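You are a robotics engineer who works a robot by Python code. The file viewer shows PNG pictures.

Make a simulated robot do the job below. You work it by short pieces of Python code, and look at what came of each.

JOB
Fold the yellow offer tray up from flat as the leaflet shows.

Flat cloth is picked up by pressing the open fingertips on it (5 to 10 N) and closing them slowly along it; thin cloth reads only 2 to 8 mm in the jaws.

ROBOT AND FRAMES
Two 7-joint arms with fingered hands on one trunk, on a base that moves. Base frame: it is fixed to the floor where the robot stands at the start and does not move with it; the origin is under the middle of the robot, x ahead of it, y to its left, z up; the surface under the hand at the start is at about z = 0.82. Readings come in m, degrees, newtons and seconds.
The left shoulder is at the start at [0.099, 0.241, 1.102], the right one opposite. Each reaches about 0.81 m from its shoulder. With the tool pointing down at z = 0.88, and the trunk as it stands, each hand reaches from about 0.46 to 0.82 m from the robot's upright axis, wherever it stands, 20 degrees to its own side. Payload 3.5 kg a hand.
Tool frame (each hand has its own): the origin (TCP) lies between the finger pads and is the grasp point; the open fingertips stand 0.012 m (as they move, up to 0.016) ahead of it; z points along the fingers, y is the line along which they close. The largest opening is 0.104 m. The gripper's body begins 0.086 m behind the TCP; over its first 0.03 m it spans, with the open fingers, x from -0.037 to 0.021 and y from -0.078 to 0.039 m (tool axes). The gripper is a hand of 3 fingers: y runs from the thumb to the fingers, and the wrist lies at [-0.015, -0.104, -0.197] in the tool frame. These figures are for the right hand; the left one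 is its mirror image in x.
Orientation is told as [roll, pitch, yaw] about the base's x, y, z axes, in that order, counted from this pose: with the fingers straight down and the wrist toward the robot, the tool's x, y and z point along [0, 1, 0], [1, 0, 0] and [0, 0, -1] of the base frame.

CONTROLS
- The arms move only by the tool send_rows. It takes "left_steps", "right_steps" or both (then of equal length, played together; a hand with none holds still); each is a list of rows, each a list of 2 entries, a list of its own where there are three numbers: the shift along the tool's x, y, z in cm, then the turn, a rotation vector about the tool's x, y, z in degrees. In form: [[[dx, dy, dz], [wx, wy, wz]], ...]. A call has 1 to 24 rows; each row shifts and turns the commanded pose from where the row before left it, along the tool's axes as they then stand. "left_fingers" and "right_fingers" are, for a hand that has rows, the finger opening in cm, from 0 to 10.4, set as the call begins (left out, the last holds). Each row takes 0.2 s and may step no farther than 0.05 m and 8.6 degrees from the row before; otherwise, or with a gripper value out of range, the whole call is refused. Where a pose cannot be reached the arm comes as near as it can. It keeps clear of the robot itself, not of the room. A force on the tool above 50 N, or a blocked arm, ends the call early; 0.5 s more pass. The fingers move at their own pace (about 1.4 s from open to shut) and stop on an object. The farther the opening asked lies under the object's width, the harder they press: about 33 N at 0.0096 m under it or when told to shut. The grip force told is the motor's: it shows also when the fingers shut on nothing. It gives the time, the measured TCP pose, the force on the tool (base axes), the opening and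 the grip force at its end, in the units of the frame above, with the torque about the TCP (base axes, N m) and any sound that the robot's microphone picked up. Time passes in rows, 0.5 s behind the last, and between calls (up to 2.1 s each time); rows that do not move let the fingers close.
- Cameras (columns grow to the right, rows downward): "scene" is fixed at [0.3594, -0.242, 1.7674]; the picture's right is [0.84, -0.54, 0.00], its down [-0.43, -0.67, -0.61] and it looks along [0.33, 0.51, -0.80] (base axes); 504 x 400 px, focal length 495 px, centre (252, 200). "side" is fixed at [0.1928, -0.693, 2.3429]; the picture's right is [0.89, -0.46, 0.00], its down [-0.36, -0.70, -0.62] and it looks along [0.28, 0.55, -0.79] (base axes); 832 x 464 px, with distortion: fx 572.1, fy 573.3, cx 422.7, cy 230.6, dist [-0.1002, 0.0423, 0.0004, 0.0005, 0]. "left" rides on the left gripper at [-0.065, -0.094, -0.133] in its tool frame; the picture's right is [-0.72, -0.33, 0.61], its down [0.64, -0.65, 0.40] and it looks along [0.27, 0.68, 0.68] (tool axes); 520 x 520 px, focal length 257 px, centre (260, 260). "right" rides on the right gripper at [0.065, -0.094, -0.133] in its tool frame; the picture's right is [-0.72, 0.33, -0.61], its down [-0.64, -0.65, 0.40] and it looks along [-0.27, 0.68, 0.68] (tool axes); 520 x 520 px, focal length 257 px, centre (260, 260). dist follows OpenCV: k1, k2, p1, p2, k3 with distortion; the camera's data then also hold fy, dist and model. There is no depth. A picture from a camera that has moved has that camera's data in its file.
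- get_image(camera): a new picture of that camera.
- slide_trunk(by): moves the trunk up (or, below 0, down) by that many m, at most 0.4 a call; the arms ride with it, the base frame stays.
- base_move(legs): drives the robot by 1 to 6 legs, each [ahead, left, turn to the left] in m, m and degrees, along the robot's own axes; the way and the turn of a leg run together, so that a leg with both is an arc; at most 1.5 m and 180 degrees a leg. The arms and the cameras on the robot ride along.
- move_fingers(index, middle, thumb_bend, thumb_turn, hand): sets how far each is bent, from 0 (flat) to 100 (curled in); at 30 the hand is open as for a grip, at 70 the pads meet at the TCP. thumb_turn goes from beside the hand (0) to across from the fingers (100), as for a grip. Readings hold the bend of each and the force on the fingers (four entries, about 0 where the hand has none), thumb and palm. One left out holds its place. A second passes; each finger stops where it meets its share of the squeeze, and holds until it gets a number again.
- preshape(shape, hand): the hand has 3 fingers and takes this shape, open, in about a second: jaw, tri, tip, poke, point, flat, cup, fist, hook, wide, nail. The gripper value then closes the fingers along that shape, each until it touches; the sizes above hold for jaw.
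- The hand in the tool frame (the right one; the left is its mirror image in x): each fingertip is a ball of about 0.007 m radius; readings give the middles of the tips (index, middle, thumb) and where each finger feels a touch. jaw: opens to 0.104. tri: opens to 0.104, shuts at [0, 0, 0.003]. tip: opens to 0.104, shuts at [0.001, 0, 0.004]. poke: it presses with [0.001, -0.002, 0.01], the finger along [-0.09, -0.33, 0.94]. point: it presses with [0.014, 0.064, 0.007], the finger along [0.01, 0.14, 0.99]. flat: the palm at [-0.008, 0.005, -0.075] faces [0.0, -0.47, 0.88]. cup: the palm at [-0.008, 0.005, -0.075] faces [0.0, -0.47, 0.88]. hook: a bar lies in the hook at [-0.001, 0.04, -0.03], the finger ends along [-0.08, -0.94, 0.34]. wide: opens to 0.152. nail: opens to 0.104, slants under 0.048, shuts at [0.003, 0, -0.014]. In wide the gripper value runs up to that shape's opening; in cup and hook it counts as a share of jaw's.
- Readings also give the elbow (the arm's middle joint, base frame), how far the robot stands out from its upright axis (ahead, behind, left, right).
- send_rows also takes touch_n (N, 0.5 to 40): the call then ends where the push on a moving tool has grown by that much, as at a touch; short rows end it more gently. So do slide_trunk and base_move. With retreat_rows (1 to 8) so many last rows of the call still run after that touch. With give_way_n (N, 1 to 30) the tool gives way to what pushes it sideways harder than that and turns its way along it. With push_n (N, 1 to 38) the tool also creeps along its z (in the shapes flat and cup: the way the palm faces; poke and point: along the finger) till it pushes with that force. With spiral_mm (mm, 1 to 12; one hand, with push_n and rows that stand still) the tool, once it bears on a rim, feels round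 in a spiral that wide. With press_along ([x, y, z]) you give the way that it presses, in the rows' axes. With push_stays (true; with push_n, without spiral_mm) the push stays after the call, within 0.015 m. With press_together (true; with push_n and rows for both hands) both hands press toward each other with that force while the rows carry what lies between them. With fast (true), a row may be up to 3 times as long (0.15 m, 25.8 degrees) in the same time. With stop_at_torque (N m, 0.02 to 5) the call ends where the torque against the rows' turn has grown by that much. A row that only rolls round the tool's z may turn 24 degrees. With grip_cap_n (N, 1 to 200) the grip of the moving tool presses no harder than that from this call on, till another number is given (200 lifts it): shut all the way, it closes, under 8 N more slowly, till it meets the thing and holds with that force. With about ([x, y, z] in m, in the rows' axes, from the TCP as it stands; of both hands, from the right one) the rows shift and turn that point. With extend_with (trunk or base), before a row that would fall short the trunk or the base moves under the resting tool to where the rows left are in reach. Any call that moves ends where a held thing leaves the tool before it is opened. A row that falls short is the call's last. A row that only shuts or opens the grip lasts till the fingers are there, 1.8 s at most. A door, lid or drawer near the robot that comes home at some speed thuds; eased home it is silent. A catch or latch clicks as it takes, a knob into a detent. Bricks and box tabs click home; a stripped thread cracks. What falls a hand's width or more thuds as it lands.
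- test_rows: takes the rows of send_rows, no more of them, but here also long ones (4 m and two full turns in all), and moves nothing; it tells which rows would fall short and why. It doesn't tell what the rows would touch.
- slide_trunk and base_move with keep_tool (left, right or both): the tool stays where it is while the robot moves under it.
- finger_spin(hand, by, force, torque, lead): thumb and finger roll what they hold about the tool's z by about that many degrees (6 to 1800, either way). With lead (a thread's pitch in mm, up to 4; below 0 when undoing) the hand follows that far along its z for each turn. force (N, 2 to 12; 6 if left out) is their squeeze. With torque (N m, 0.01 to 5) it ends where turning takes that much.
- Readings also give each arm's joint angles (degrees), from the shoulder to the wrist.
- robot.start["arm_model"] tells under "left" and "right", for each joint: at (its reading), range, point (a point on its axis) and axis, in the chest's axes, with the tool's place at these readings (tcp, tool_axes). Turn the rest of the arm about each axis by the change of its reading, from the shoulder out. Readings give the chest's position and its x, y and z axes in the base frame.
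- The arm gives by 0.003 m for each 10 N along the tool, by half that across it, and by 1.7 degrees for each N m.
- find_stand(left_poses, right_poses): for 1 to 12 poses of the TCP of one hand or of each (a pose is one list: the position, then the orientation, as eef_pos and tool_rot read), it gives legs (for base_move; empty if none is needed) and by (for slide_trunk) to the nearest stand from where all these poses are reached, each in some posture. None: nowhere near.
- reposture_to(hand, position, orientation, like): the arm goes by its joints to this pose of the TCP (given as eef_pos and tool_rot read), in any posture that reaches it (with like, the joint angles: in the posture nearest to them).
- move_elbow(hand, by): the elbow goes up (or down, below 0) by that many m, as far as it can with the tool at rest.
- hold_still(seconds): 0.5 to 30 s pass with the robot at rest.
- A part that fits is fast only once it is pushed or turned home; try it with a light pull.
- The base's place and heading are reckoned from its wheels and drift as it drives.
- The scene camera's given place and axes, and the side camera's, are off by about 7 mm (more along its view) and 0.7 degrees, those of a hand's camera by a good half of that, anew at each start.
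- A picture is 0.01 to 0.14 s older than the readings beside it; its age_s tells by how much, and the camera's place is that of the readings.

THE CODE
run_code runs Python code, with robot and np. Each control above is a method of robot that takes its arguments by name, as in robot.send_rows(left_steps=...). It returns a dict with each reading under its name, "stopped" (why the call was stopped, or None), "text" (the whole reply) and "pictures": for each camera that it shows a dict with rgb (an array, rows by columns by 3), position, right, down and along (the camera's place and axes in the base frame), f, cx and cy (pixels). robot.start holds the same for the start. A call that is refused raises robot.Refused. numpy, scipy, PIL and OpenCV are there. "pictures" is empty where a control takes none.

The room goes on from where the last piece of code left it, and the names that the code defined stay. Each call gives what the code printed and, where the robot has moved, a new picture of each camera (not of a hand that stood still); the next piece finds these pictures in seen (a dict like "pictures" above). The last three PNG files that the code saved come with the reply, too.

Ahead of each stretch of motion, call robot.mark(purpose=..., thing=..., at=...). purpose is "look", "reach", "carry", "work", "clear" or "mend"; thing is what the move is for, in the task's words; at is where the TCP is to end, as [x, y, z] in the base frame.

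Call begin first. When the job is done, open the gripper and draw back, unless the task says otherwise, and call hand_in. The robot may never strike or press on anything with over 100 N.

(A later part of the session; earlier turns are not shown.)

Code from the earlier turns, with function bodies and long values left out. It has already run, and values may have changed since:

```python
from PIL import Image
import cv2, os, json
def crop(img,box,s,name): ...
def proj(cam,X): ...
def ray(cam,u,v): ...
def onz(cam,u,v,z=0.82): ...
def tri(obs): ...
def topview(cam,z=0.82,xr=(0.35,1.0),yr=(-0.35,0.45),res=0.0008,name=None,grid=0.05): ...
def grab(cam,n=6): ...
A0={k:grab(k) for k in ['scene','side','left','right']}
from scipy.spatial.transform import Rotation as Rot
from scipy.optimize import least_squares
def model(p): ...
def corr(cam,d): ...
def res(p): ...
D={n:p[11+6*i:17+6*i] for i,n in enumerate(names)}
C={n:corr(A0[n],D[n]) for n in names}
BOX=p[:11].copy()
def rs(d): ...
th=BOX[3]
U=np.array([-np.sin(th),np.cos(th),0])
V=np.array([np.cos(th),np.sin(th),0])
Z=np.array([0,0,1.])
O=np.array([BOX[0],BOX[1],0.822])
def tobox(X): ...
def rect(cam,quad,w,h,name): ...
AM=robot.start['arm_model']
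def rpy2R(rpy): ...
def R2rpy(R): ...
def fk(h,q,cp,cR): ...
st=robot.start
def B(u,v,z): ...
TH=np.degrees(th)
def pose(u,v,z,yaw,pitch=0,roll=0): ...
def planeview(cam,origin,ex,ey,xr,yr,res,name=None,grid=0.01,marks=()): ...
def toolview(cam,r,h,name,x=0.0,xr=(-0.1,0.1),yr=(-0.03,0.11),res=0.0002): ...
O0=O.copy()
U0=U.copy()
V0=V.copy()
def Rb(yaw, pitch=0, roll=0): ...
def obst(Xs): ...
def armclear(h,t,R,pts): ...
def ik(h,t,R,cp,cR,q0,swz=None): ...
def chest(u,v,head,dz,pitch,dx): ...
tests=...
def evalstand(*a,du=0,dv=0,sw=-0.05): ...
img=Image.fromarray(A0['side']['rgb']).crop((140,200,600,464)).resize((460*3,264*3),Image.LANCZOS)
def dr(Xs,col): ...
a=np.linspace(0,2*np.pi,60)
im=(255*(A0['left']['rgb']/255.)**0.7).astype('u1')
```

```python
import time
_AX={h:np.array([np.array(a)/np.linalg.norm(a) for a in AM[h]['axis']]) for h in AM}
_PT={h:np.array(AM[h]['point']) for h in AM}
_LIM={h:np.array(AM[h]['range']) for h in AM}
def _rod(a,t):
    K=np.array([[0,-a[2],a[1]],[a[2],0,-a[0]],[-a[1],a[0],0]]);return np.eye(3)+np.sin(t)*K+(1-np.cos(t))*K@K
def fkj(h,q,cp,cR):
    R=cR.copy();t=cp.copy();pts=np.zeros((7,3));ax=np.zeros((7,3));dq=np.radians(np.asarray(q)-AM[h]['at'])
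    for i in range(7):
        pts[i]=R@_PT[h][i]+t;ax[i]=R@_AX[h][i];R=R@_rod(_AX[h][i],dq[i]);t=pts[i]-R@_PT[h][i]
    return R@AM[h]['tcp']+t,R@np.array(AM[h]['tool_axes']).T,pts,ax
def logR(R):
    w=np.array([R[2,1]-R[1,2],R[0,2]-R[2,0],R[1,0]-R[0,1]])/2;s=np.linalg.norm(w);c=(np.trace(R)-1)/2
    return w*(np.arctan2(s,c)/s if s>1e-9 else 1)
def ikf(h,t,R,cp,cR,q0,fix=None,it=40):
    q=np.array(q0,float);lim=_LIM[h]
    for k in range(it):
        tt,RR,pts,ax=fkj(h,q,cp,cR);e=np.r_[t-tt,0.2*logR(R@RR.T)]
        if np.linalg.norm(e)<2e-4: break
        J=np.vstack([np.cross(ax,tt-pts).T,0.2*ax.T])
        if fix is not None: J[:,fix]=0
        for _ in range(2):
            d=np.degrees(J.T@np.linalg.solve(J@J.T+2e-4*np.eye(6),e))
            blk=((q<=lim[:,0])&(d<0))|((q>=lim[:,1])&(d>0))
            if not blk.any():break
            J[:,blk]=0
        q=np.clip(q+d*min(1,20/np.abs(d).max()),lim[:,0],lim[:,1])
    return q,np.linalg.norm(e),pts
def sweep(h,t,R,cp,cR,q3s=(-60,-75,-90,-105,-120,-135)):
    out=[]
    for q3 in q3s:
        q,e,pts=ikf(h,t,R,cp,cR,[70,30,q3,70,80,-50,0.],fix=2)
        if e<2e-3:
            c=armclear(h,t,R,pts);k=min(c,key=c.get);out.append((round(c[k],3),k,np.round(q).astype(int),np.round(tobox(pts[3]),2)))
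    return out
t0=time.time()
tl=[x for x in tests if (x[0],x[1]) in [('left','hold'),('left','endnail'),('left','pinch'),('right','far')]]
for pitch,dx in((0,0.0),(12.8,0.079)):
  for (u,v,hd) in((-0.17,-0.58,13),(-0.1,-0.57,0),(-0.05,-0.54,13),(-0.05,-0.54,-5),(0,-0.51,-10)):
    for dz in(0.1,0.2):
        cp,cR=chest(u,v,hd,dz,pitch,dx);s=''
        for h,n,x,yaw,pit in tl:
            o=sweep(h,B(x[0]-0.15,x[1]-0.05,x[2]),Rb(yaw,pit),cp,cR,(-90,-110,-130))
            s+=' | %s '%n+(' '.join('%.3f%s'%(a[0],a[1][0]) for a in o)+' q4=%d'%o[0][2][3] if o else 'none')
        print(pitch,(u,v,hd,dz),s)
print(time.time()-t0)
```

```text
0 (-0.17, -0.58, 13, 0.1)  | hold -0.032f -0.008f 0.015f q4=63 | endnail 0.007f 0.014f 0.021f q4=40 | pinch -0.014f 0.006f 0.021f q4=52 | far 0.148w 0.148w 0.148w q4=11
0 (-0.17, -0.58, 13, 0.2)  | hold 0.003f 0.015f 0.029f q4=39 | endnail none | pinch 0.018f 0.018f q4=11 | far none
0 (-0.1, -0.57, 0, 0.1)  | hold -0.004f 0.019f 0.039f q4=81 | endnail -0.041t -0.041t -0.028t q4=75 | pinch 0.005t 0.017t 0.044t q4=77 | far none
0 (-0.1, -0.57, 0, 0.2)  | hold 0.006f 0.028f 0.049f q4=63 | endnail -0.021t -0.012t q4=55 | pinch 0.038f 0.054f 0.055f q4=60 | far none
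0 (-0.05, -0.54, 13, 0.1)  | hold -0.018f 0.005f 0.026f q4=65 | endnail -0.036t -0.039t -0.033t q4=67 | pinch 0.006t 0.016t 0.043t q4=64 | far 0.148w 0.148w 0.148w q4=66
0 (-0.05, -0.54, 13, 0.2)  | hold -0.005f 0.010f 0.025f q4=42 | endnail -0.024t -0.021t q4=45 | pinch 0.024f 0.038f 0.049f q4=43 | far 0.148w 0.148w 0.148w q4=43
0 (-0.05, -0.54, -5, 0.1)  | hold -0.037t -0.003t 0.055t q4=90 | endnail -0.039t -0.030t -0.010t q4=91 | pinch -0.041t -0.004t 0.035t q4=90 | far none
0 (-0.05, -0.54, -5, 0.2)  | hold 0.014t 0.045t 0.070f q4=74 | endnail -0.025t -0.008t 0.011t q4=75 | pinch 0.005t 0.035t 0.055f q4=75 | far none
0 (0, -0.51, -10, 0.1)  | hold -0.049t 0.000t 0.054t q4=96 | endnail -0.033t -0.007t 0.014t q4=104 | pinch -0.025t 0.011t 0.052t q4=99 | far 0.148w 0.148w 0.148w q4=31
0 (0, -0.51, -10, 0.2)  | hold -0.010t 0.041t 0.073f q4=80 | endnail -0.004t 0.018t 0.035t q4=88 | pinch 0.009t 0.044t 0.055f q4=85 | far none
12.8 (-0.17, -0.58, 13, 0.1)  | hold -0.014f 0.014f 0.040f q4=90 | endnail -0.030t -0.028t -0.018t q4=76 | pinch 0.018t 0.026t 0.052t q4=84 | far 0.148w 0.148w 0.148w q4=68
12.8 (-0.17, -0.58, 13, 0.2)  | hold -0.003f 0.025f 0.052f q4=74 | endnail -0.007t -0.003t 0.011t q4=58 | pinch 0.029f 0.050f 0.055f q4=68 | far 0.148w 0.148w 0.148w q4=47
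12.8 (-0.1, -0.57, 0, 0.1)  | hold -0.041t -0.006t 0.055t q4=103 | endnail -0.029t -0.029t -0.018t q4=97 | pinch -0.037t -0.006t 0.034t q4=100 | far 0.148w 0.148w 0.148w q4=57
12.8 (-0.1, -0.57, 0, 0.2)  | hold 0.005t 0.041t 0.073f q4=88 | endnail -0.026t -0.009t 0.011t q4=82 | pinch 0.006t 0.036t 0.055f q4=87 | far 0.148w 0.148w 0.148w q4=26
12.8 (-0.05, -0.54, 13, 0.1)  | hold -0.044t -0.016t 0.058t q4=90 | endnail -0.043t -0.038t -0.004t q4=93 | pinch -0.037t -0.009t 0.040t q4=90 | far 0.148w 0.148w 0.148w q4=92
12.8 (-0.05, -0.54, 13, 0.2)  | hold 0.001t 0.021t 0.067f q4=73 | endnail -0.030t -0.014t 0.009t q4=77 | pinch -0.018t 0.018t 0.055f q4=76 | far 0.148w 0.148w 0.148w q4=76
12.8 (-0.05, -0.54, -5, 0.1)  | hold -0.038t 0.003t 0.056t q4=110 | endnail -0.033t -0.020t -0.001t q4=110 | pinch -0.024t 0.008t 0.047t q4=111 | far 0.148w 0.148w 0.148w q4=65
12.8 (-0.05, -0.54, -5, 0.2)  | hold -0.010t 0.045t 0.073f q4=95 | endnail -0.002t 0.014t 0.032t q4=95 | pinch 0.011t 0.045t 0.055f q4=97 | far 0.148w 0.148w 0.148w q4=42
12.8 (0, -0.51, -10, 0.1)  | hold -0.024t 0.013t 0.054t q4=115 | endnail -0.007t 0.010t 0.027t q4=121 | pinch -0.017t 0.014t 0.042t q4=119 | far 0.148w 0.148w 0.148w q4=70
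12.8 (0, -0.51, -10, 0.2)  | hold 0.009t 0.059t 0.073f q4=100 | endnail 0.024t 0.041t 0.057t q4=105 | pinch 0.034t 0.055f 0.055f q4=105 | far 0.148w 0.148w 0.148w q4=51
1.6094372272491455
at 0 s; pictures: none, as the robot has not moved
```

```python
tl=[('left','first',(0.19+0.02,0.06-0.01,0.01),-80,0),('left','hold',(0.03,0,0.01),-80,0),('left','endnail',(0.23,0.02,0.01),-90,0),('left','pinch',(0.115,0,0.03),-90,0),('left','ear',(0.165,0,0.04),0,0),('right','far',(-0.09,0.115,-0.01),0,0),('right','near',(-0.09,-0.11,-0.01),0,10),('right','end',(-0.23,0,-0.01),90,0)]
for pitch,dx in((0,0.0),(6,0.04),(12.8,0.079)):
  for (u,v,hd) in((-0.15,-0.58,13),(-0.10,-0.57,5),(-0.2,-0.585,13)):
    for dz in(0.1,0.17):
        cp,cR=chest(u,v,hd,dz,pitch,dx);s=''
        for h,n,x,yaw,pit in tl:
            o=sweep(h,B(x[0]-0.19,x[1]-0.06,x[2]),Rb(yaw,pit),cp,cR,(-95,-115,-130))
            s+=' | %s '%n+((' '.join('%d%s'%(a[0]*1000,a[1][0]) for a in o) if h=='left' else '')+' q%d'%o[0][2][3] if o else 'none')
        print(pitch,(u,v,hd,dz),s)
```

```text
0 (-0.15, -0.58, 13, 0.1)  | first -17f -8f q30 | hold -18f 6f 26f q52 | endnail -4f 6f 14f q39 | pinch -11f 11f 24f q55 | ear -29f -5f 12f q95 | far  q46 | near  q118 | end  q37
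0 (-0.15, -0.58, 13, 0.17)  | first none | hold 17f 29f 39f q33 | endnail none | pinch 7f 21f 31f q40 | ear -17f 5f 18f q87 | far  q11 | near  q106 | end none
0 (-0.1, -0.57, 5, 0.1)  | first 0t 7t 20t q59 | hold -16f 16f 38f q64 | endnail -13t -7t 6t q64 | pinch 12f 33f 46f q70 | ear -28f -2f 17f q103 | far  q34 | near  q116 | end none
0 (-0.1, -0.57, 5, 0.17)  | first 28t 35t q43 | hold 4f 28f 46f q50 | endnail 11t 18t q50 | pinch 21f 39f 52f q59 | ear -18f 7f 22f q94 | far none | near  q104 | end none
0 (-0.2, -0.585, 13, 0.1)  | first -26f -26f q11 | hold -13f 12f 33f q56 | endnail -23f -14f q28 | pinch -9f 9f 23f q54 | ear -27f -4f 11f q97 | far  q34 | near  q113 | end  q41
0 (-0.2, -0.585, 13, 0.17)  | first none | hold 22f 36f 49f q39 | endnail none | pinch 10f 23f q38 | ear -13f 7f 19f q88 | far none | near  q101 | end none
6 (-0.15, -0.58, 13, 0.1)  | first 19t 25t 36t q57 | hold -19f 15f 40f q70 | endnail 6t 12t 22t q62 | pinch 0f 26f 42f q72 | ear -32f -5f 15f q106 | far  q66 | near  q125 | end  q60
6 (-0.15, -0.58, 13, 0.17)  | first 17f 30f q41 | hold 0f 29f 50f q57 | endnail 27f 33t 41t q47 | pinch 14f 35f 50f q61 | ear -20f 5f 20f q97 | far  q51 | near  q113 | end  q43
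6 (-0.1, -0.57, 5, 0.1)  | first -26t -15t 6t q75 | hold 2f 35f 58f q79 | endnail -34t -26t -5t q79 | pinch 2t 26t 59f q84 | ear -21f 3f 22f q112 | far  q58 | near  q124 | end  q40
6 (-0.1, -0.57, 5, 0.17)  | first -5t 11t 31t q63 | hold 11f 42f 66f q67 | endnail -17t -1t 19t q68 | pinch 28t 53t 59f q74 | ear -17f 10f 26f q104 | far  q40 | near  q111 | end none
6 (-0.2, -0.585, 13, 0.1)  | first -1f 13f 24f q52 | hold -19f 15f 41f q72 | endnail 7f 20f 30f q56 | pinch -7f 19f 36f q72 | ear -28f -6f 12f q107 | far  q58 | near  q120 | end  q63
6 (-0.2, -0.585, 13, 0.17)  | first 5f 17f q33 | hold 4f 33f 55f q60 | endnail 9f 23f q39 | pinch 11f 32f 48f q61 | ear -15f 6f 19f q99 | far  q40 | near  q108 | end  q47
12.8 (-0.15, -0.58, 13, 0.1)  | first -9t -2t 16t q73 | hold -10f 29f 57f q82 | endnail -18t -12t 3t q77 | pinch 19t 37t 58f q85 | ear -31f -2f 19f q115 | far  q79 | near  q131 | end  q75
12.8 (-0.15, -0.58, 13, 0.17)  | first 12t 22t 39t q62 | hold 3f 38f 65f q72 | endnail 0t 9t 25t q65 | pinch 26f 49f 59f q76 | ear -23f 5f 23f q106 | far  q67 | near  q118 | end  q62
12.8 (-0.1, -0.57, 5, 0.1)  | first -33t -19t 6t q88 | hold 8t 40t 78f q90 | endnail -45t -27t -4t q91 | pinch -24t 14t 54t q96 | ear -26t 8t 28f q121 | far  q73 | near  q130 | end  q61
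12.8 (-0.1, -0.57, 5, 0.17)  | first -21t 5t 30t q77 | hold 26f 59f 83f q80 | endnail -30t -4t 19t q81 | pinch 4t 41t 59f q87 | ear -12f 15f 31f q112 | far  q60 | near  q117 | end  q45
12.8 (-0.2, -0.585, 13, 0.1)  | first 18t 23t 35t q69 | hold -17f 24f 53f q85 | endnail 9t 14t 23t q72 | pinch 5f 31f 49f q85 | ear -31f -7f 13f q116 | far  q73 | near  q126 | end  q77
12.8 (-0.2, -0.585, 13, 0.17)  | first 27f 45f 56f q57 | hold 2f 38f 66f q75 | endnail 27t 32t 41t q60 | pinch 19f 43f 59f q76 | ear -18f 4f 20f q108 | far  q60 | near  q114 | end  q65
at 0 s; pictures: none, as the robot has not moved
```

```python
def show(r,hs=('left','right')):
    print('t',r.get('t'),'stopped:',r['stopped'],'| sound:',[ (k,r[k]) for k in r if 'sound' in k])
    for h in hs:
        R=rpy2R(r[h+'_tool_rot']);t=np.array(r[h+'_eef_pos']);F=np.array(r[h+'_contact_force'])
        print(h,'tcp',tobox(t),'rot',r[h+'_tool_rot'],'F(uvz)',np.round([F@U,F@V,F[2]],1),'w',r[h+'_gripper_width'],'bend',r[h+'_bend'],'ff',r[h+'_finger forces'])
        print('   tips',[list(tobox(t+R@np.array(f))) for f in r[h+'_fingertips']],'q',r[h+'_joint angles'])
    print('chest',r['chest position'],r['chest axes'][0],'robot',r['robot x, y, heading'],'out',r['stands out'],'trunk',r['trunk travel left (down, up)'])
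np.set_printoptions(suppress=True,precision=4,legacy='1.25')
robot.mark(purpose='reach',thing='yellow offer tray',at=[0.4948,-0.1438,1.19])
S=robot.slide_trunk(by=0.15);print(S['text'])
```

```text
t: 2.4
left_eef_pos: [0.4357, 0.1997, 1.2082]
left_tool_rot: [0.0, 0.1, 0.0]
left_contact_force: [1.4, -1.1, -0.2]
left_wrist_torque: [-0.02, -0.02, 0.0]
left_gripper_width: 0.104
left_grasp_force: 0.0
left_shape: jaw
left_bend: [30.0, 30.0, 30.0, 97.0]
left_finger forces: [0.0, 0.0, 0.0, 0.1, 0.0, 0.0]
left_fingertips: [[-0.007, 0.0589, 0.0026], [0.0112, 0.0588, 0.0039], [-0.0004, -0.0589, 0.0023]]
left_joint angles: [86.0, 43.3, -44.6, 125.4, 67.8, -115.1, 64.0]
left_elbow: [0.284, 0.434, 1.2357]
right_eef_pos: [0.4944, -0.1442, 1.1877]
right_tool_rot: [0.0, 0.0, 0.1]
right_contact_force: [-0.8, -0.2, 0.0]
right_wrist_torque: [-0.01, 0.05, 0.01]
right_gripper_width: 0.1038
right_grasp_force: 0.1
right_shape: jaw
right_bend: [30.0, 30.0, 30.0, 97.0]
right_finger forces: [0.0, 0.1, 0.1, 0.1, 0.0, 0.1]
right_fingertips: [[0.0063, 0.058, 0.003], [-0.011, 0.059, 0.0041], [0.0005, -0.0588, 0.0013]]
right_joint angles: [81.7, 28.5, -45.8, 112.3, 52.0, -115.0, 57.5]
right_elbow: [0.3277, -0.3636, 1.2078]
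trunk travel left (down, up): [-0.35, 0.404]
robot x, y, heading: [0.0011, -0.0004, -0.0]
stands out: [0.571, 0.24, 0.507, 0.439]
chest position: [0.0333, -0.0003, 1.2557]
chest axes: [[0.9958, 0.0, -0.0916], [0.0, 1.0, 0.0], [0.0916, 0.0, 0.9958]]
at 2 s; pictures: scene, right, left, side
```

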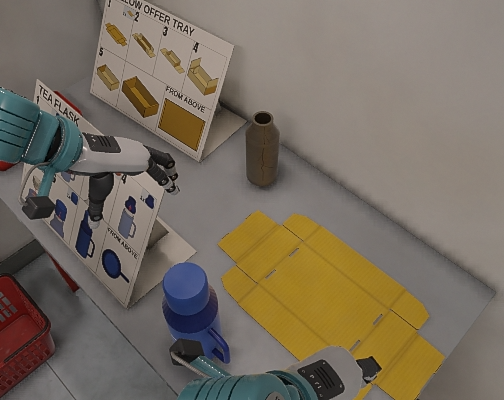

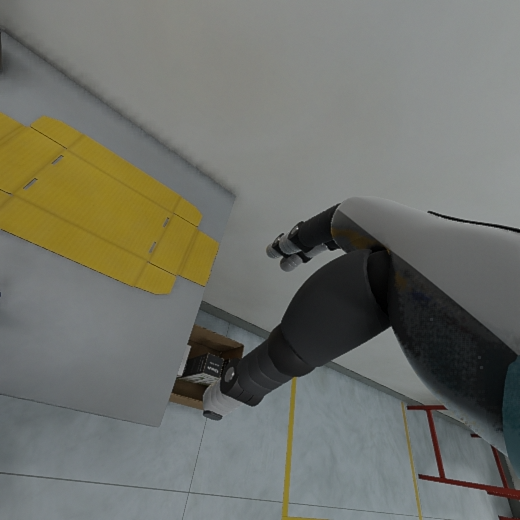

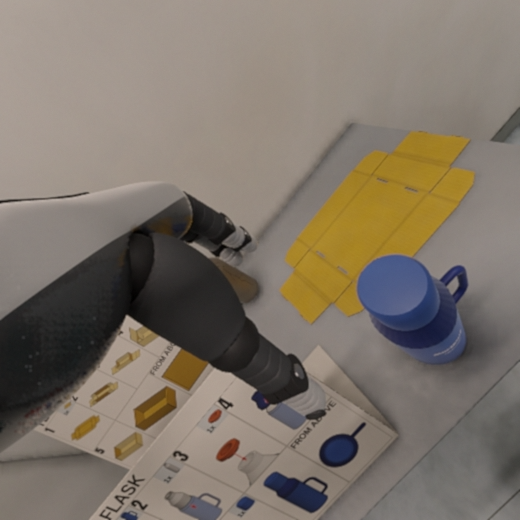

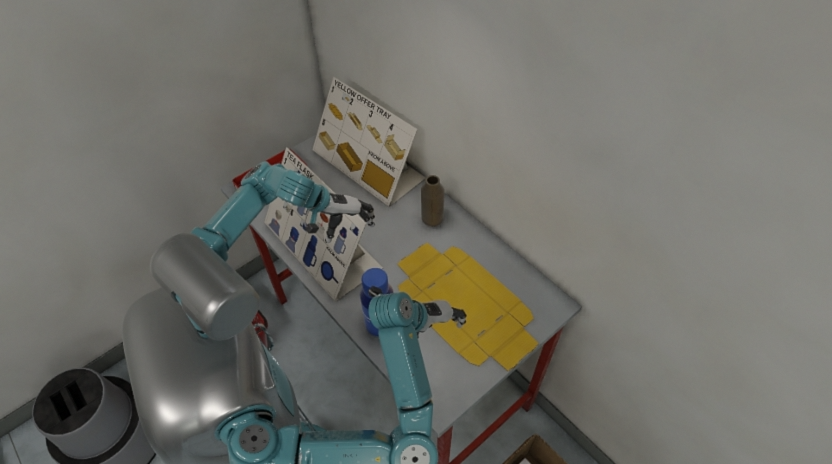

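```python
A1={k:grab(k,4) for k in ['scene','side','left','right']}
img=Image.fromarray(A1['side']['rgb']).crop((230,320,500,464)).resize((270*5,144*5),Image.LANCZOS)
im=np.array(img); im=(255*(im/255.)**0.7).astype('u1').copy()
def dr(Xs,col):
    uv=((proj(C['side'],np.array(Xs))-[230,320])*5).astype(int)
    cv2.polylines(im,[uv.reshape(-1,1,2)],False,col,1)
dr(np.c_[0.24*np.cos(a),0.24*np.sin(a),0*a+0.25],(0,255,0)) if np.ndim(a) else None
for (u,v) in[(-0.232,-0.307),(-0.232,-0.272),(-0.197,-0.307)]:
    dr([B(u,v,-0.03),B(u,v,-0.822)],(0,255,255))
dr([B(0.3,-0.338,0),B(-0.252,-0.338,0),B(-0.252,0.257,0)],(255,255,0))
Image.fromarray(im).save('a.png')
crop(A1['left']['rgb'],(0,350,260,500),5,'b.png')
cpn=np.array(S['chest position']);cRn=np.array(S['chest axes']).T
for (u,v,hd) in((-0.15,-0.575,13),(-0.17,-0.58,13),(-0.17,-0.58,8),(-0.13,-0.57,13),(-0.19,-0.58,10)):
        cp,cR=chest(u,v,hd,0.15,5.25,0.033);s=''
        for h,n,x,yaw,pit in tl:
            o=sweep(h,B(x[0]-0.19,x[1]-0.06,x[2]),Rb(yaw,pit),cp,cR,(-95,-115,-130))
            s+=' | %s '%n+((' '.join('%d%s'%(a_[0]*1000,a_[1][0]) for a_ in o) if h=='left' else '')+' q%d'%o[0][2][3] if o else 'none')
        print((u,v,hd),s)
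```

```text
(-0.15, -0.575, 13)  | first 16f 30f q46 | hold -6f 24f 47f q60 | endnail 24t 28t 35t q51 | pinch 9f 32f 47f q64 | ear -23f 2f 19f q99 | far  q55 | near  q116 | end  q48
(-0.17, -0.58, 13)  | first 7f 21f q42 | hold -5f 25f 48f q61 | endnail 16f 30f 37f q47 | pinch 7f 29f 45f q63 | ear -21f 2f 18f q100 | far  q50 | near  q114 | end  q48
(-0.17, -0.58, 8)  | first 23f 38f 49f q53 | hold -1f 31f 56f q69 | endnail 23t 28t 37t q57 | pinch 15f 37f 53f q71 | ear -19f 3f 18f q105 | far  q36 | near  q110 | end  q34
(-0.13, -0.57, 13)  | first 26f 32t 43t q49 | hold -7f 24f 46f q60 | endnail 11t 17t 27t q55 | pinch 11f 35f 50f q65 | ear -25f 2f 20f q99 | far  q59 | near  q118 | end  q47
(-0.19, -0.58, 10)  | first 12f 27f q47 | hold -2f 30f 54f q68 | endnail 19f 33f 41f q52 | pinch 11f 33f 49f q68 | ear -18f 3f 17f q104 | far  q39 | near  q110 | end  q43
at 2 s; pictures: a.png, b.png
```

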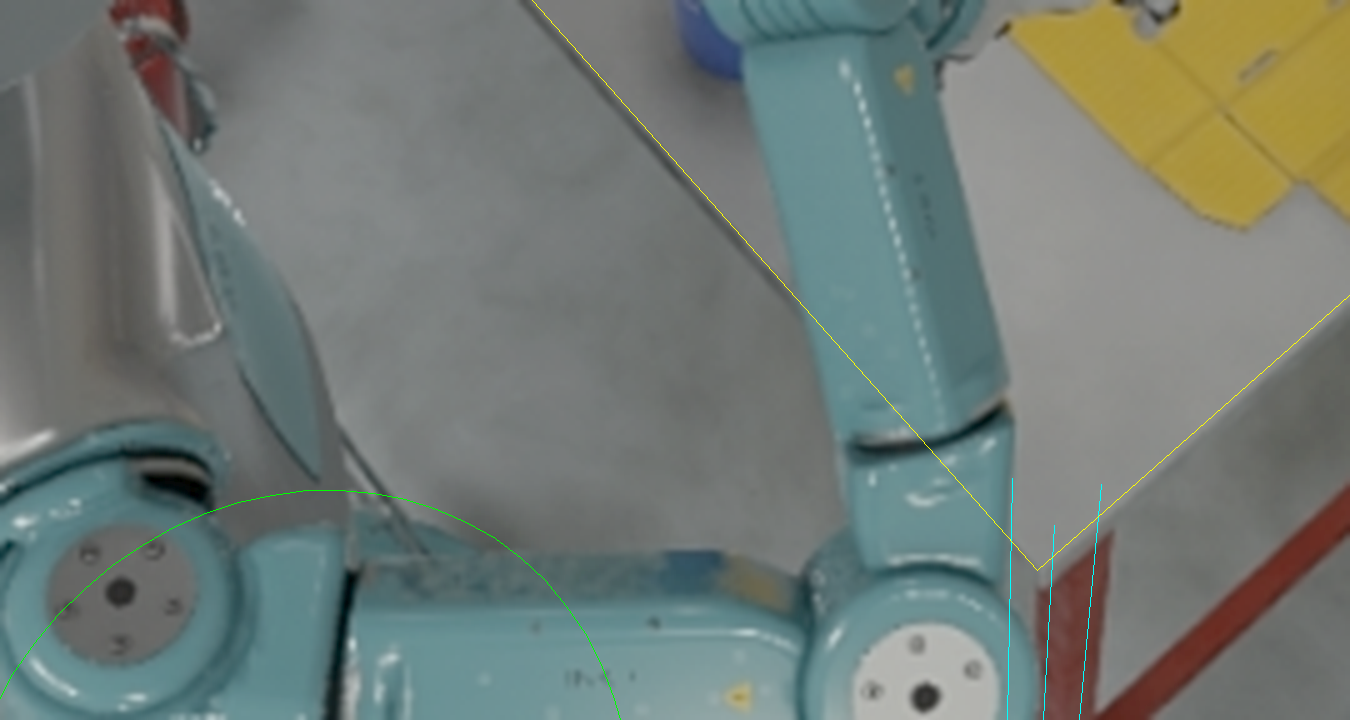

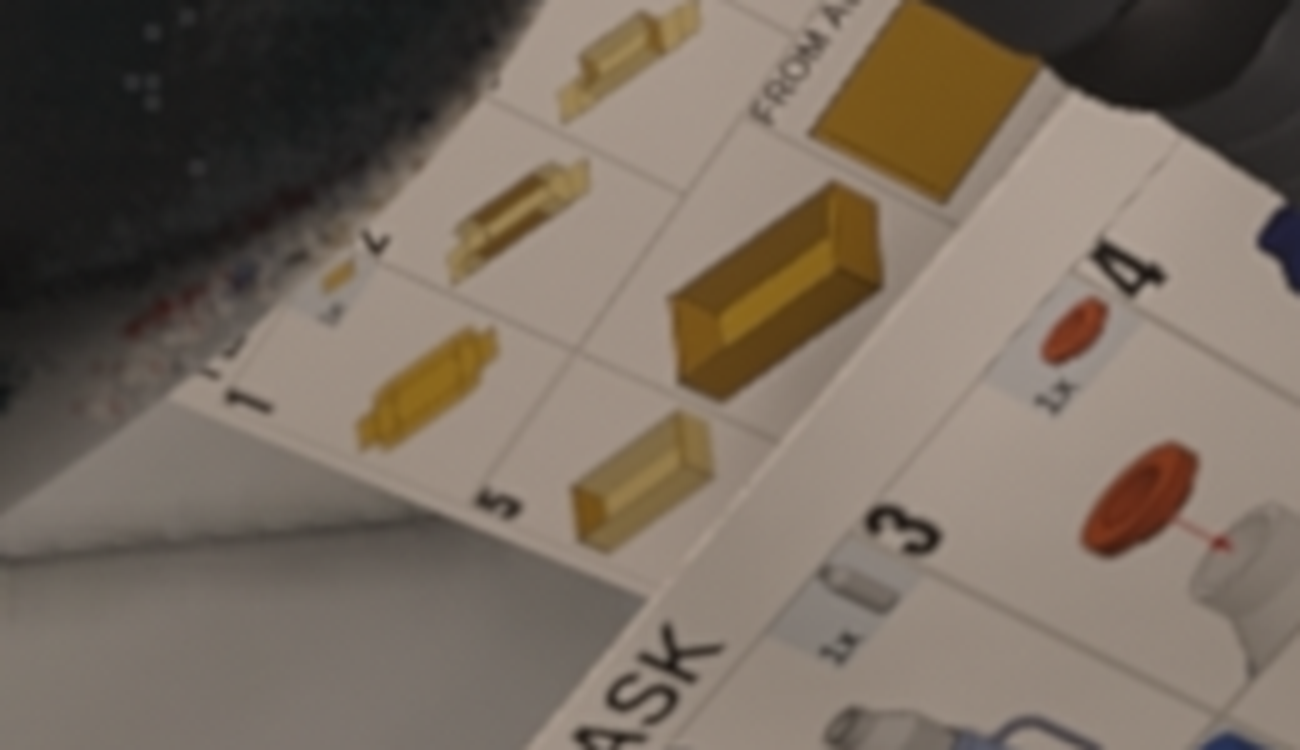

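```python
goal=B(-0.16,-0.582,0)[:2];phi=np.radians(11.0)
d=goal-np.array(S['robot x, y, heading'][:2])
leg=Rot.from_euler('z',-phi/2).as_matrix()[:2,:2]@d*(phi/2)/np.sin(phi/2)
print(goal,leg)
Rz=Rot.from_euler('z',phi).as_matrix()
robot.mark(purpose='reach',thing='yellow offer tray',at=list(np.round(Rz@np.array(S['right_eef_pos'])+np.r_[goal,0],3)))
S=robot.base_move(legs=[[float(leg[0]),float(leg[1]),11.0]]);show(S)
```

```text
[ 0.1956 -0.2178] [ 0.173  -0.2354]
t 4.5 stopped: None | sound: []
left tcp [ 0.0223 -0.1437  0.3871] rot [0.0, 0.0, 10.9] F(uvz) [0.7 0.1 0.2] w 0.104 bend [30.0, 30.0, 30.0, 97.0] ff [0.0, 0.1, 0.1, 0.0, 0.0, 0.1]
   tips [[0.0129, -0.0851, 0.3845], [0.0311, -0.0845, 0.3832], [0.0242, -0.2025, 0.3848]] q [86.2, 43.3, -44.6, 125.4, 67.9, -115.1, 64.0]
right tcp [-0.3214 -0.0973  0.3681] rot [0.1, 0.0, 11.0] F(uvz) [0.3 0.3 0.5] w 0.1038 bend [30.0, 30.0, 30.0, 97.0] ff [0.0, 0.0, 0.1, 0.0, 0.0, 0.0]
   tips [[-0.3173, -0.0391, 0.3651], [-0.3347, -0.0388, 0.364], [-0.3187, -0.1561, 0.3668]] q [81.8, 28.5, -45.8, 112.3, 52.0, -115.0, 57.5]
chest [0.2238, -0.2112, 1.2563] [0.9779, 0.1885, -0.0904] robot [0.1905, -0.2172, 11.0] out [0.57, 0.24, 0.508, 0.438] trunk [-0.35, 0.404]
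at 5 s; pictures: scene, right, left, side
```

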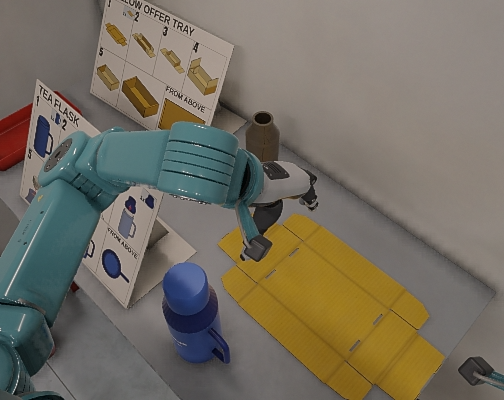

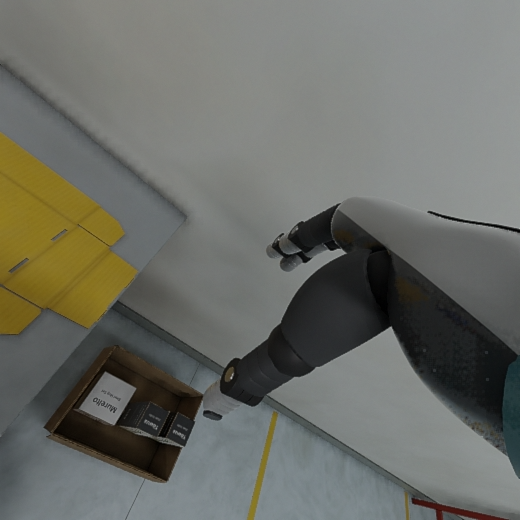

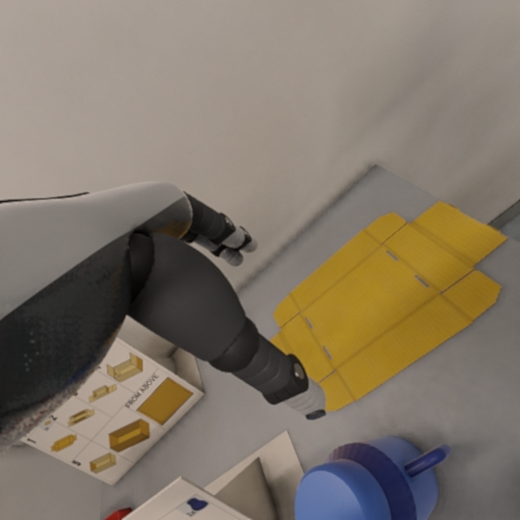

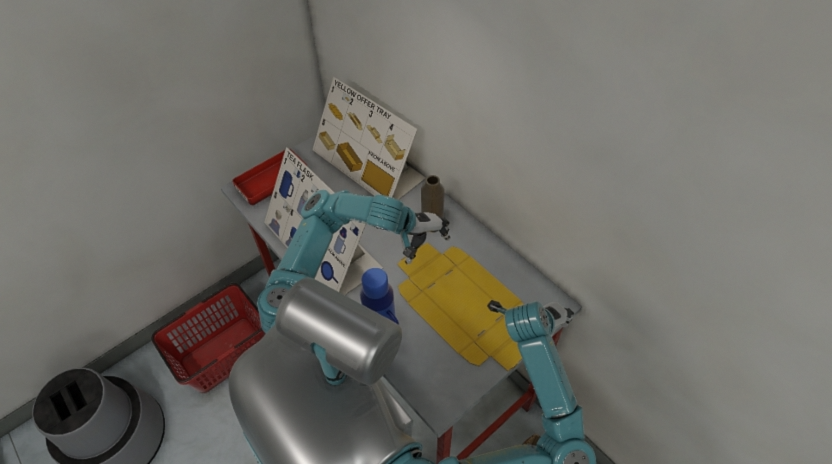

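```python
A2={k:grab(k,4) for k in ['scene','side','left','right']};S2=S
c=corr(A1['scene'],D['scene']);c2=corr(A2['scene'],D['scene'])
Ob=np.array([BOX[0],BOX[1],BOX[2]])
planeview(corr(A0['scene'],D['scene']),Ob,-U,V,(-0.27,0.0),(-0.15,0.15),0.0003,'a.png')
planeview(c2,Ob,-U,V,(0.0,0.27),(-0.15,0.15),0.0003,'b.png');
```

```text
at 5 s; pictures: a.png, b.png
```

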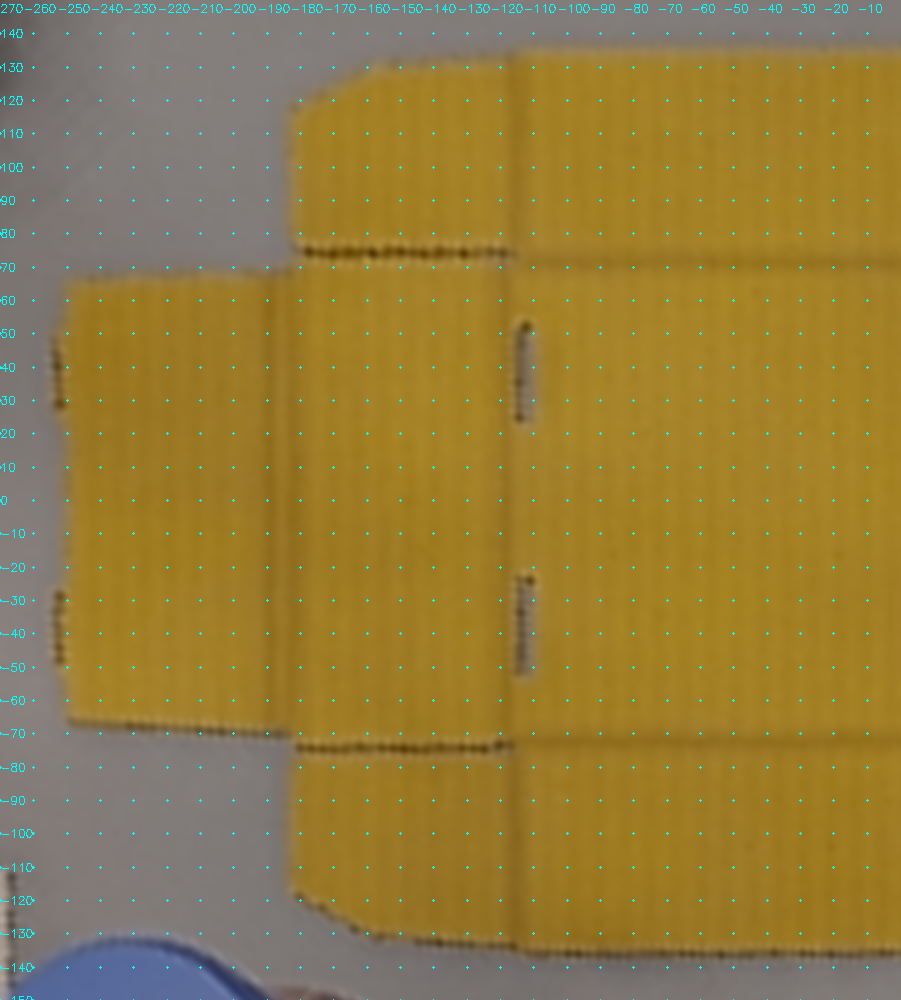

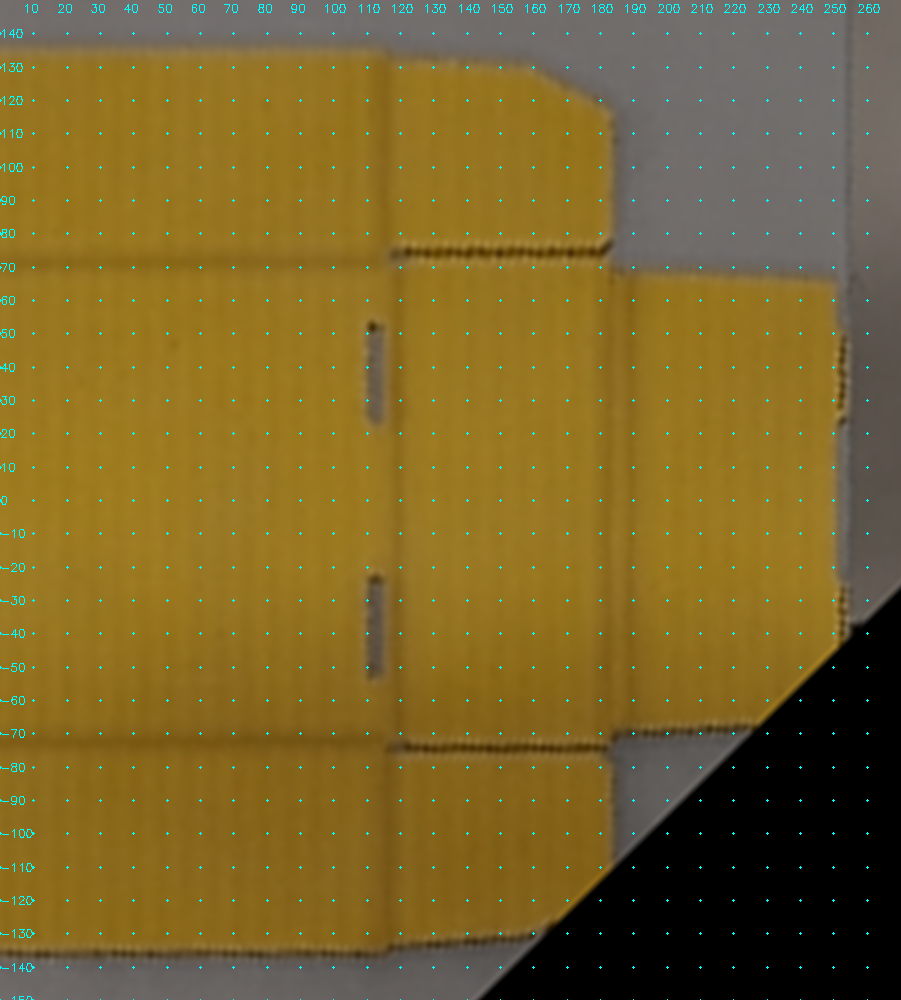

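```python
from scipy.ndimage import map_coordinates
def yellow(rgb):
    f=rgb.astype('f4');return (f[...,0]+f[...,1])/2-f[...,2]
quad=[[(0,.135),(.113,.135)],[(.12,.1327),(.158,.1297)],[(.183,.113),(.183,.081)],[(.192,.069),(.247,.0662)],[(.2503,.063),(.2503,.054)],[(.2503,.021),(.2503,0)]]
EP=[];EN=[]
for su in(1,-1):
  for sv in(1,-1):
    for a_,b_ in quad:
        a_=np.array(a_)*[su,sv];b_=np.array(b_)*[su,sv];L=np.linalg.norm(b_-a_);e=(b_-a_)/L;n=np.array([-e[1],e[0]])*su*sv
        for s_ in np.arange(0.002,L,0.005): EP.append(a_+e*s_);EN.append(n)
EP=np.array(EP);EN=np.array(EN)
def find_edges(cam,X,N3,rng=6):
    Y=yellow(cam['rgb']);uv=proj(cam,X);n=proj(cam,X+N3*1e-3)-uv
    T=proj(cam,X+np.cross(N3,Z)*1e-3)-uv;T/=np.linalg.norm(T,axis=1)[:,None];nn=np.c_[-T[:,1],T[:,0]];nn*=np.sign((nn*n).sum(1))[:,None]
    ss=np.arange(-rng,rng+.01,0.25);out=[]
    H,W=Y.shape
    for i in range(len(X)):
        q=uv[i]+ss[:,None]*nn[i]-0.5
        if q.min()<1 or q[:,0].max()>W-2 or q[:,1].max()>H-2: continue
        y=map_coordinates(Y,[q[:,1],q[:,0]],order=1);hi=y[:4].mean();lo=y[-4:].mean()
        if hi<55 or lo>22 or lo<-15: continue
        mid=(hi+lo)/2;k=np.where((y[:-1]>=mid)&(y[1:]<mid))[0]
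        if len(k)!=1: continue
        k=k[0];s=ss[k]+0.25*(y[k]-mid)/(y[k]-y[k+1]);out.append((i,uv[i]+s*nn[i],nn[i]))
    return out
camn=['scene','side','left','right']
views=[(n,A,j) for j,A in enumerate((A0,A1,A2)) for n in camn]
def drift(cam,dd,about):
    Rz=Rot.from_euler('z',dd[2]).as_matrix();c=dict(cam)
    c['position']=Rz@(cam['position']-about)+about+[dd[0],dd[1],0]
    for k in('right','down','along'):c[k]=Rz@cam[k]
    return c
ab=np.r_[S2['robot x, y, heading'][:2],0]
def getcam(p,n,A,j):
    c=corr(A[n],p[8+6*camn.index(n):14+6*camn.index(n)])
    if j==2 and n in('left','right'): c=drift(c,p[5:8],ab)
    return c
def blankpts(p):
    Uu=np.array([-np.sin(p[3]),np.cos(p[3]),0]);Vv=np.array([np.cos(p[3]),np.sin(p[3]),0])
    return p[:3]+p[4]*(EP[:,:1]*Uu+EP[:,1:]*Vv),EN[:,:1]*Uu+EN[:,1:]*Vv
pp=np.r_[BOX[:4],1.0,0,0,0,np.concatenate([D[n] for n in camn])]
tipobs={'right':[(272.5,251.3),(288.3,263.3)],'left':[(249.5,244.5),(234.5,258)]}
for it in range(4):
    X,N3=blankpts(pp);E=[find_edges(getcam(pp,n,A,j),X,N3,7 if it<2 else 4) for n,A,j in views]
    def rr(p):
        X,_=blankpts(p);r=[]
        for (n,A,j),e in zip(views,E):
            if not e: continue
            idx=[x[0] for x in e];uv=proj(getcam(p,n,A,j),X[idx])
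            r+=list(((uv-np.array([x[1] for x in e]))*np.array([x[2] for x in e])).sum(1)/0.8)
        for i,n in enumerate(camn):
            d=p[8+6*i:14+6*i];s=1 if i<2 else 0.55
            r+=list(d[:3]/(0.005*s))+list(d[3:]/(np.radians(0.5)*s))
        for h in tipobs:
            R=rpy2R(st[h+'_tool_rot']);t=np.array(st[h+'_eef_pos']);c=getcam(p,h,A0,0)
            for f,o in zip(st[h+'_fingertips'],tipobs[h]): r+=list((proj(c,t+R@np.array(f))-o)/1.5)
        r+=[(p[2]-0.822)/0.005,p[5]/0.01,p[6]/0.01,p[7]/0.02]
        return np.array(r)
    s=least_squares(rr,pp,loss='soft_l1');pp=s.x
    print([len(e) for e in E],np.sqrt(np.mean(s.fun**2)))
print(pp[:8],np.degrees(pp[3]));print(np.sqrt(np.diag(np.linalg.inv(s.jac.T@s.jac)))[:8]);print(s.fun[-12:])
for i,n in enumerate(camn): print(n,pp[8+6*i:11+6*i]*1000,np.degrees(pp[11+6*i:14+6*i]))
```

```text
[201, 209, 181, 164, 183, 189, 188, 168, 185, 182, 184, 92] 0.6239122414605435
[200, 209, 181, 164, 182, 189, 189, 169, 185, 182, 182, 91] 0.5866111007123148
[203, 201, 183, 166, 186, 186, 190, 170, 187, 179, 182, 91] 0.25947245126616564
[203, 201, 183, 166, 186, 186, 190, 170, 187, 179, 182, 91] 0.25896251414009663
[ 0.7189  0.0721  0.825   0.235   0.9931  0.0021 -0.0016 -0.0026] 13.462313463386353
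[0.0019 0.0011 0.0017 0.0035 0.0017 0.0006 0.0011 0.0012]
[-0.0271  0.1582 -1.6529  0.6154 -0.706  -0.4518 -0.2945  0.6016  0.6007
  0.2127 -0.1572 -0.131 ]
scene [-2.3344  2.6562  5.227 ] [-0.3389 -0.5634 -0.1528]
side [-2.9097 -0.3791 -2.7447] [ 0.2837 -0.196   0.667 ]
left [1.2463 5.6961 2.5777] [ 0.1423 -0.1453 -0.2531]
right [-1.9961 -2.2927 -6.7872] [-0.614   0.1471 -0.4248]
at 5 s; pictures: none, as the robot has not moved
```

```python
from scipy.interpolate import PchipInterpolator
from scipy.spatial.transform import Slerp
DC={n:pp[8+6*i:14+6*i].copy() for i,n in enumerate(camn)};DR=pp[5:8].copy();SC=pp[4]
def undrift_pt(X): return Rot.from_euler('z',-DR[2]).as_matrix()@(X-ab-[DR[0],DR[1],0])+ab
def cam(c,n):
    c=corr(c,DC[n])
    if n in('scene','side'):
        Rz=Rot.from_euler('z',-DR[2]).as_matrix();c['position']=undrift_pt(c['position'])
        for k in('right','down','along'):c[k]=Rz@c[k]
    return c
def setbox(o,t):
    global O,U,V,TH,th
    O=np.array(o,float);th=t;TH=np.degrees(t);U=np.array([-np.sin(t),np.cos(t),0]);V=np.array([np.cos(t),np.sin(t),0])
o=undrift_pt(pp[:3]);o[2]=pp[2]-0.002;setbox(o,pp[3]-DR[2]);print(O,TH)
O0,U0,V0=O.copy(),U.copy(),V.copy()
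def totab(X): d=np.asarray(X)-O0;return np.round([d@U0,d@V0,d[2]],4)
cs=cam(A2['scene'],'scene');cr=cam(A2['right'],'right');cl=cam(A2['left'],'left')
print('table edge',totab(onz(cr,187,217,O[2])),totab(onz(cr,0,437,O[2])),totab(onz(cl,375,164,O[2])),totab(onz(cs,494,294,O[2])))
print('flask',totab(tri([(cs,140+178/4,90+763/4),(corr(A0['left'],DC['left']),180+605/4,60+570/4),(corr(A1['left'],DC['left']),394,284)])[0]))
print('tea corner',totab(tri([(cs,165.75,188.75),(cl,183,477)])[0]),tri([(cs,165.75,188.75),(cl,183,477)])[1])
def cur(h,r=None):
    r=r or S;return np.array(r[h+'_eef_pos']),rpy2R(r[h+'_tool_rot'])
def torows(p0,poses):
    t,R=p0;rows=[]
    for t2,R2 in poses:
        rows.append([[float(x) for x in R.T@(t2-t)*100],[float(x) for x in Rot.from_matrix(R.T@R2).as_rotvec(degrees=True)]]);t,R=t2,R2
    return rows
def path(wps,n=None,vmax=0.04,wmax=7.5,ease=0.6):
    Ps=np.array([w[0] for w in wps]);Rs=Rot.from_matrix([w[1] for w in wps])
    seg=np.array([max(np.linalg.norm(Ps[i+1]-Ps[i])/vmax,np.degrees((Rs[i].inv()*Rs[i+1]).magnitude())/wmax,1e-3) for i in range(len(wps)-1)])
    s=np.r_[0,np.cumsum(seg)];f=PchipInterpolator(s,(Ps-O0)@np.array([U0,V0,Z]).T);sl=Slerp(s,Rs)
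    m=n or max(2,int(np.ceil(s[-1])))
    while True:
        x=np.arange(1,m+1)/m;x=x-ease*np.sin(2*np.pi*x)/(2*np.pi)*0.6
        ss=np.clip(x*s[-1],0,s[-1]);out=[(O0+a_@np.array([U0,V0,Z]),b_) for a_,b_ in zip(f(ss),sl(ss).as_matrix())]
        rows=torows(wps[0],out)
        if n or (max(np.linalg.norm(r[0]) for r in rows)<min(4.9,vmax*125) and max(np.linalg.norm(r[1]) for r in rows)<8.5): return out
        m+=1
def predict(h,poses,r=None,verbose=True):
    r=r or S;cp=np.array(r['chest position']);cR=np.array(r['chest axes']).T;q=np.array(r[h+'_joint angles']);out=[]
    for t,R in poses:
        q,e,pts=ikf(h,t,R,cp,cR,q);c=armclear(h,t,R,pts);k=min(c,key=c.get);out.append((c[k],k,e,q.copy(),pts[3]))
    if verbose:
        i=int(np.argmin([o[0] for o in out]));print(h,'rows',len(poses),'min clear %.3f %s at %d'%(out[i][0],out[i][1],i),'max ik err %.4f'%max(o[2] for o in out),'end q',np.round(q),'elbow',totab(out[-1][4]))
    return out
def clear_now(r=None):
    r=r or S;cp=np.array(r['chest position']);cR=np.array(r['chest axes']).T
    for h in('left','right'):
        t,R,pts,_=fkj(h,r[h+'_joint angles'],cp,cR);c=armclear(h,t,R,pts);print(h,'clear',{k:round(x,3) for k,x in c.items() if x<0.12},'elbow',totab(r[h+'_elbow']))
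p0=cur('right');goal=(B(-0.025,-0.02,0.03),Rb(35))
PR=path([p0,(B(-0.12,-0.04,0.15),Rb(25)),goal]);predict('right',PR)
print(robot.test_rows(right_steps=torows(p0,PR+[(B(-0.025,-0.02,0.008),Rb(35)),(B(-0.215,-0.08,0.008),Rb(35))]))['text'])
```

```text
[0.716  0.0751 0.823 ] 13.612485144780472
table edge [-0.2536  0.2595  0.    ] [-0.2527 -0.2195  0.    ] [-0.2512  0.262   0.    ] [-0.2506  0.2527  0.    ]
flask [ 0.1108 -0.2426  0.2492]
tea corner [ 0.2651 -0.1507  0.2623] [array([-0.3,  0.5]), array([-0.5, -0.8])]
right rows 13 min clear 0.070 flask at 12 max ik err 0.0002 end q [ 64. -20. -72.  31.  39. -43.  19.] elbow [-0.2843 -0.293   0.2978]
every row is in reach
right fingertips at the last pose, as now bent (base frame): [[0.723, -0.106, 0.827], [0.737, -0.117, 0.826], [0.651, -0.198, 0.828]]
at 5 s; pictures: scene, side
```

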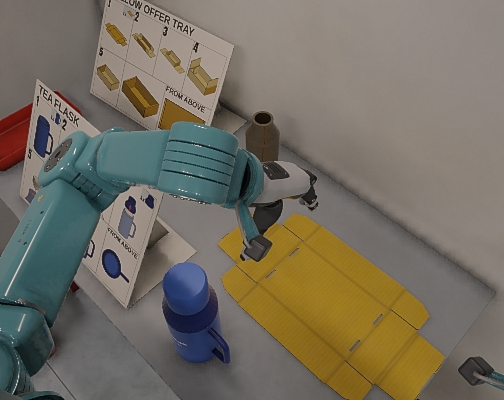

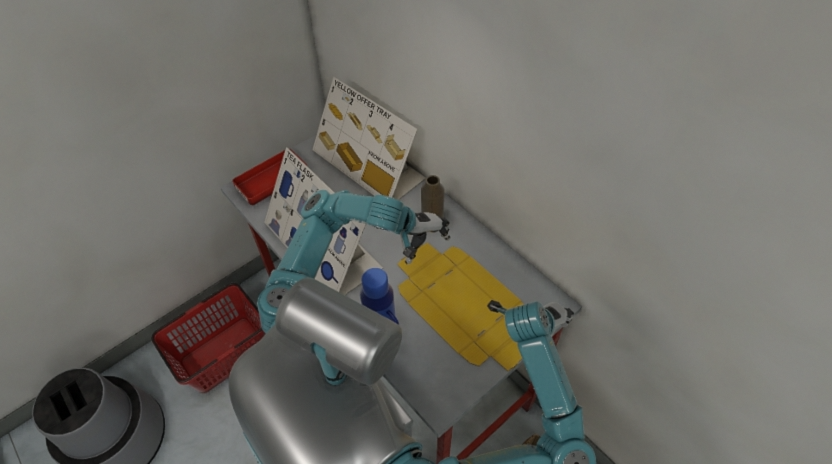

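```python
def send(L=None,Rr=None,p0L=None,p0R=None,**kw):
    global S
    a={}
    if L is not None: a['left_steps']=torows(p0L or cur('left'),L)
    if Rr is not None: a['right_steps']=torows(p0R or cur('right'),Rr)
    S=robot.send_rows(**a,**kw);return S
def mark(purpose,thing,t): robot.mark(purpose=purpose,thing=thing,at=[round(float(x),4) for x in t])
p0=cur('right');goal=(B(-0.03,-0.03,0.028),Rb(35))
mark('reach','yellow offer tray',B(-0.03,-0.03,0.015))
send(Rr=path([p0,(B(-0.11,-0.045,0.15),Rb(25)),goal]),right_fingers=5.0);show(S,['right']);print(S['right_fingertips'])
p0=cur('right')
send(Rr=[(p0[0]-Z*0.003*(i+1),p0[1]) for i in range(8)],touch_n=4);show(S,['right']);print(S['text'])
```

```text
t 7.6 stopped: None | sound: []
right tcp [-0.0308 -0.0276  0.0282] rot [-0.2, 0.2, 48.5] F(uvz) [-0.7  0.3 -0.3] w 0.0495 bend [51.0, 51.0, 51.0, 100.0] ff [0.0, 0.0, 0.0, 0.0, 0.1, 0.0]
   tips [[-0.0077, -0.0051, 0.0234], [-0.0211, 0.0052, 0.0236], [-0.0499, -0.0548, 0.0256]] q [66.7, -16.3, -84.0, 38.7, 45.2, -43.5, 27.4]
chest [0.2251, -0.2125, 1.2558] [0.9779, 0.1886, -0.0906] robot [0.191, -0.2177, 11.0] out [0.607, 0.24, 0.507, 0.306] trunk [-0.35, 0.404]
[[0.0061, 0.0316, 0.0047], [-0.0108, 0.0324, 0.0045], [-0.0001, -0.0333, 0.0027]]
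t 9.5 stopped: stopped in row 7 (right hand): the force on the tool changed by as much as was asked; the commanded pose now lies on the row's line, as far along as the tool got | sound: []
right tcp [-0.0312 -0.0287  0.0129] rot [-0.1, 0.0, 48.6] F(uvz) [0.1 0.  0.2] w 0.0495 bend [51.0, 51.0, 51.0, 100.0] ff [0.3, 0.0, 0.0, 0.1, 0.0, 0.0]
   tips [[-0.0081, -0.0063, 0.0082], [-0.0215, 0.004, 0.0084], [-0.0504, -0.0559, 0.0102]] q [65.0, -17.7, -83.9, 34.7, 44.9, -40.6, 25.7]
chest [0.2249, -0.2125, 1.2557] [0.9779, 0.1886, -0.0905] robot [0.191, -0.2177, 11.0] out [0.607, 0.24, 0.507, 0.307] trunk [-0.35, 0.404]
t: 9.5
left_eef_pos: [0.5822, 0.0588, 1.2095]
left_tool_rot: [0.0, 0.0, 10.9]
left_contact_force: [0.1, 0.1, -0.5]
left_wrist_torque: [0.02, -0.01, 0.0]
left_gripper_width: 0.104
left_grasp_force: 0.0
left_shape: jaw
left_bend: [30.0, 30.0, 30.0, 97.0]
left_finger forces: [0.0, 0.0, 0.1, 0.0, 0.1, 0.0]
left_fingertips: [[-0.007, 0.0589, 0.0026], [0.0112, 0.0588, 0.0039], [-0.0004, -0.0589, 0.0023]]
left_joint angles: [86.1, 43.3, -44.6, 125.4, 67.8, -115.1, 64.0]
left_elbow: [0.388, 0.2593, 1.2359]
right_eef_pos: [0.6955, 0.038, 0.8359]
right_tool_rot: [-0.1, 0.0, 48.6]
right_contact_force: [0.0, 0.1, 0.2]
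right_wrist_torque: [0.03, -0.03, -0.01]
right_gripper_width: 0.0495
right_grasp_force: 0.1
right_shape: jaw
right_bend: [51.0, 51.0, 51.0, 100.0]
right_finger forces: [0.3, 0.0, 0.0, 0.1, 0.0, 0.0]
right_fingertips: [[0.0061, 0.0316, 0.0047], [-0.0108, 0.0324, 0.0045], [-0.0001, -0.0333, 0.0027]]
right_touch: [[0.0095, 0.0342, 0.012], -, -]
right_joint angles: [65.0, -17.7, -83.9, 34.7, 44.9, -40.6, 25.7]
right_elbow: [0.5027, -0.2816, 1.1179]
right joints allow a turn about the tool's z of: [20.0, -10.0]
trunk travel left (down, up): [-0.35, 0.404]
robot x, y, heading: [0.191, -0.2177, 11.0]
stands out: [0.607, 0.24, 0.507, 0.307]
chest position: [0.2249, -0.2125, 1.2557]
chest axes: [[0.9779, 0.1886, -0.0905], [-0.1894, 0.9819, 0.0001], [0.0888, 0.0171, 0.9959]]
stopped in row 7 (right hand): the force on the tool changed by as much as was asked; the commanded pose now lies on the row's line, as far along as the tool got
at 10 s; pictures: scene, right, side
```

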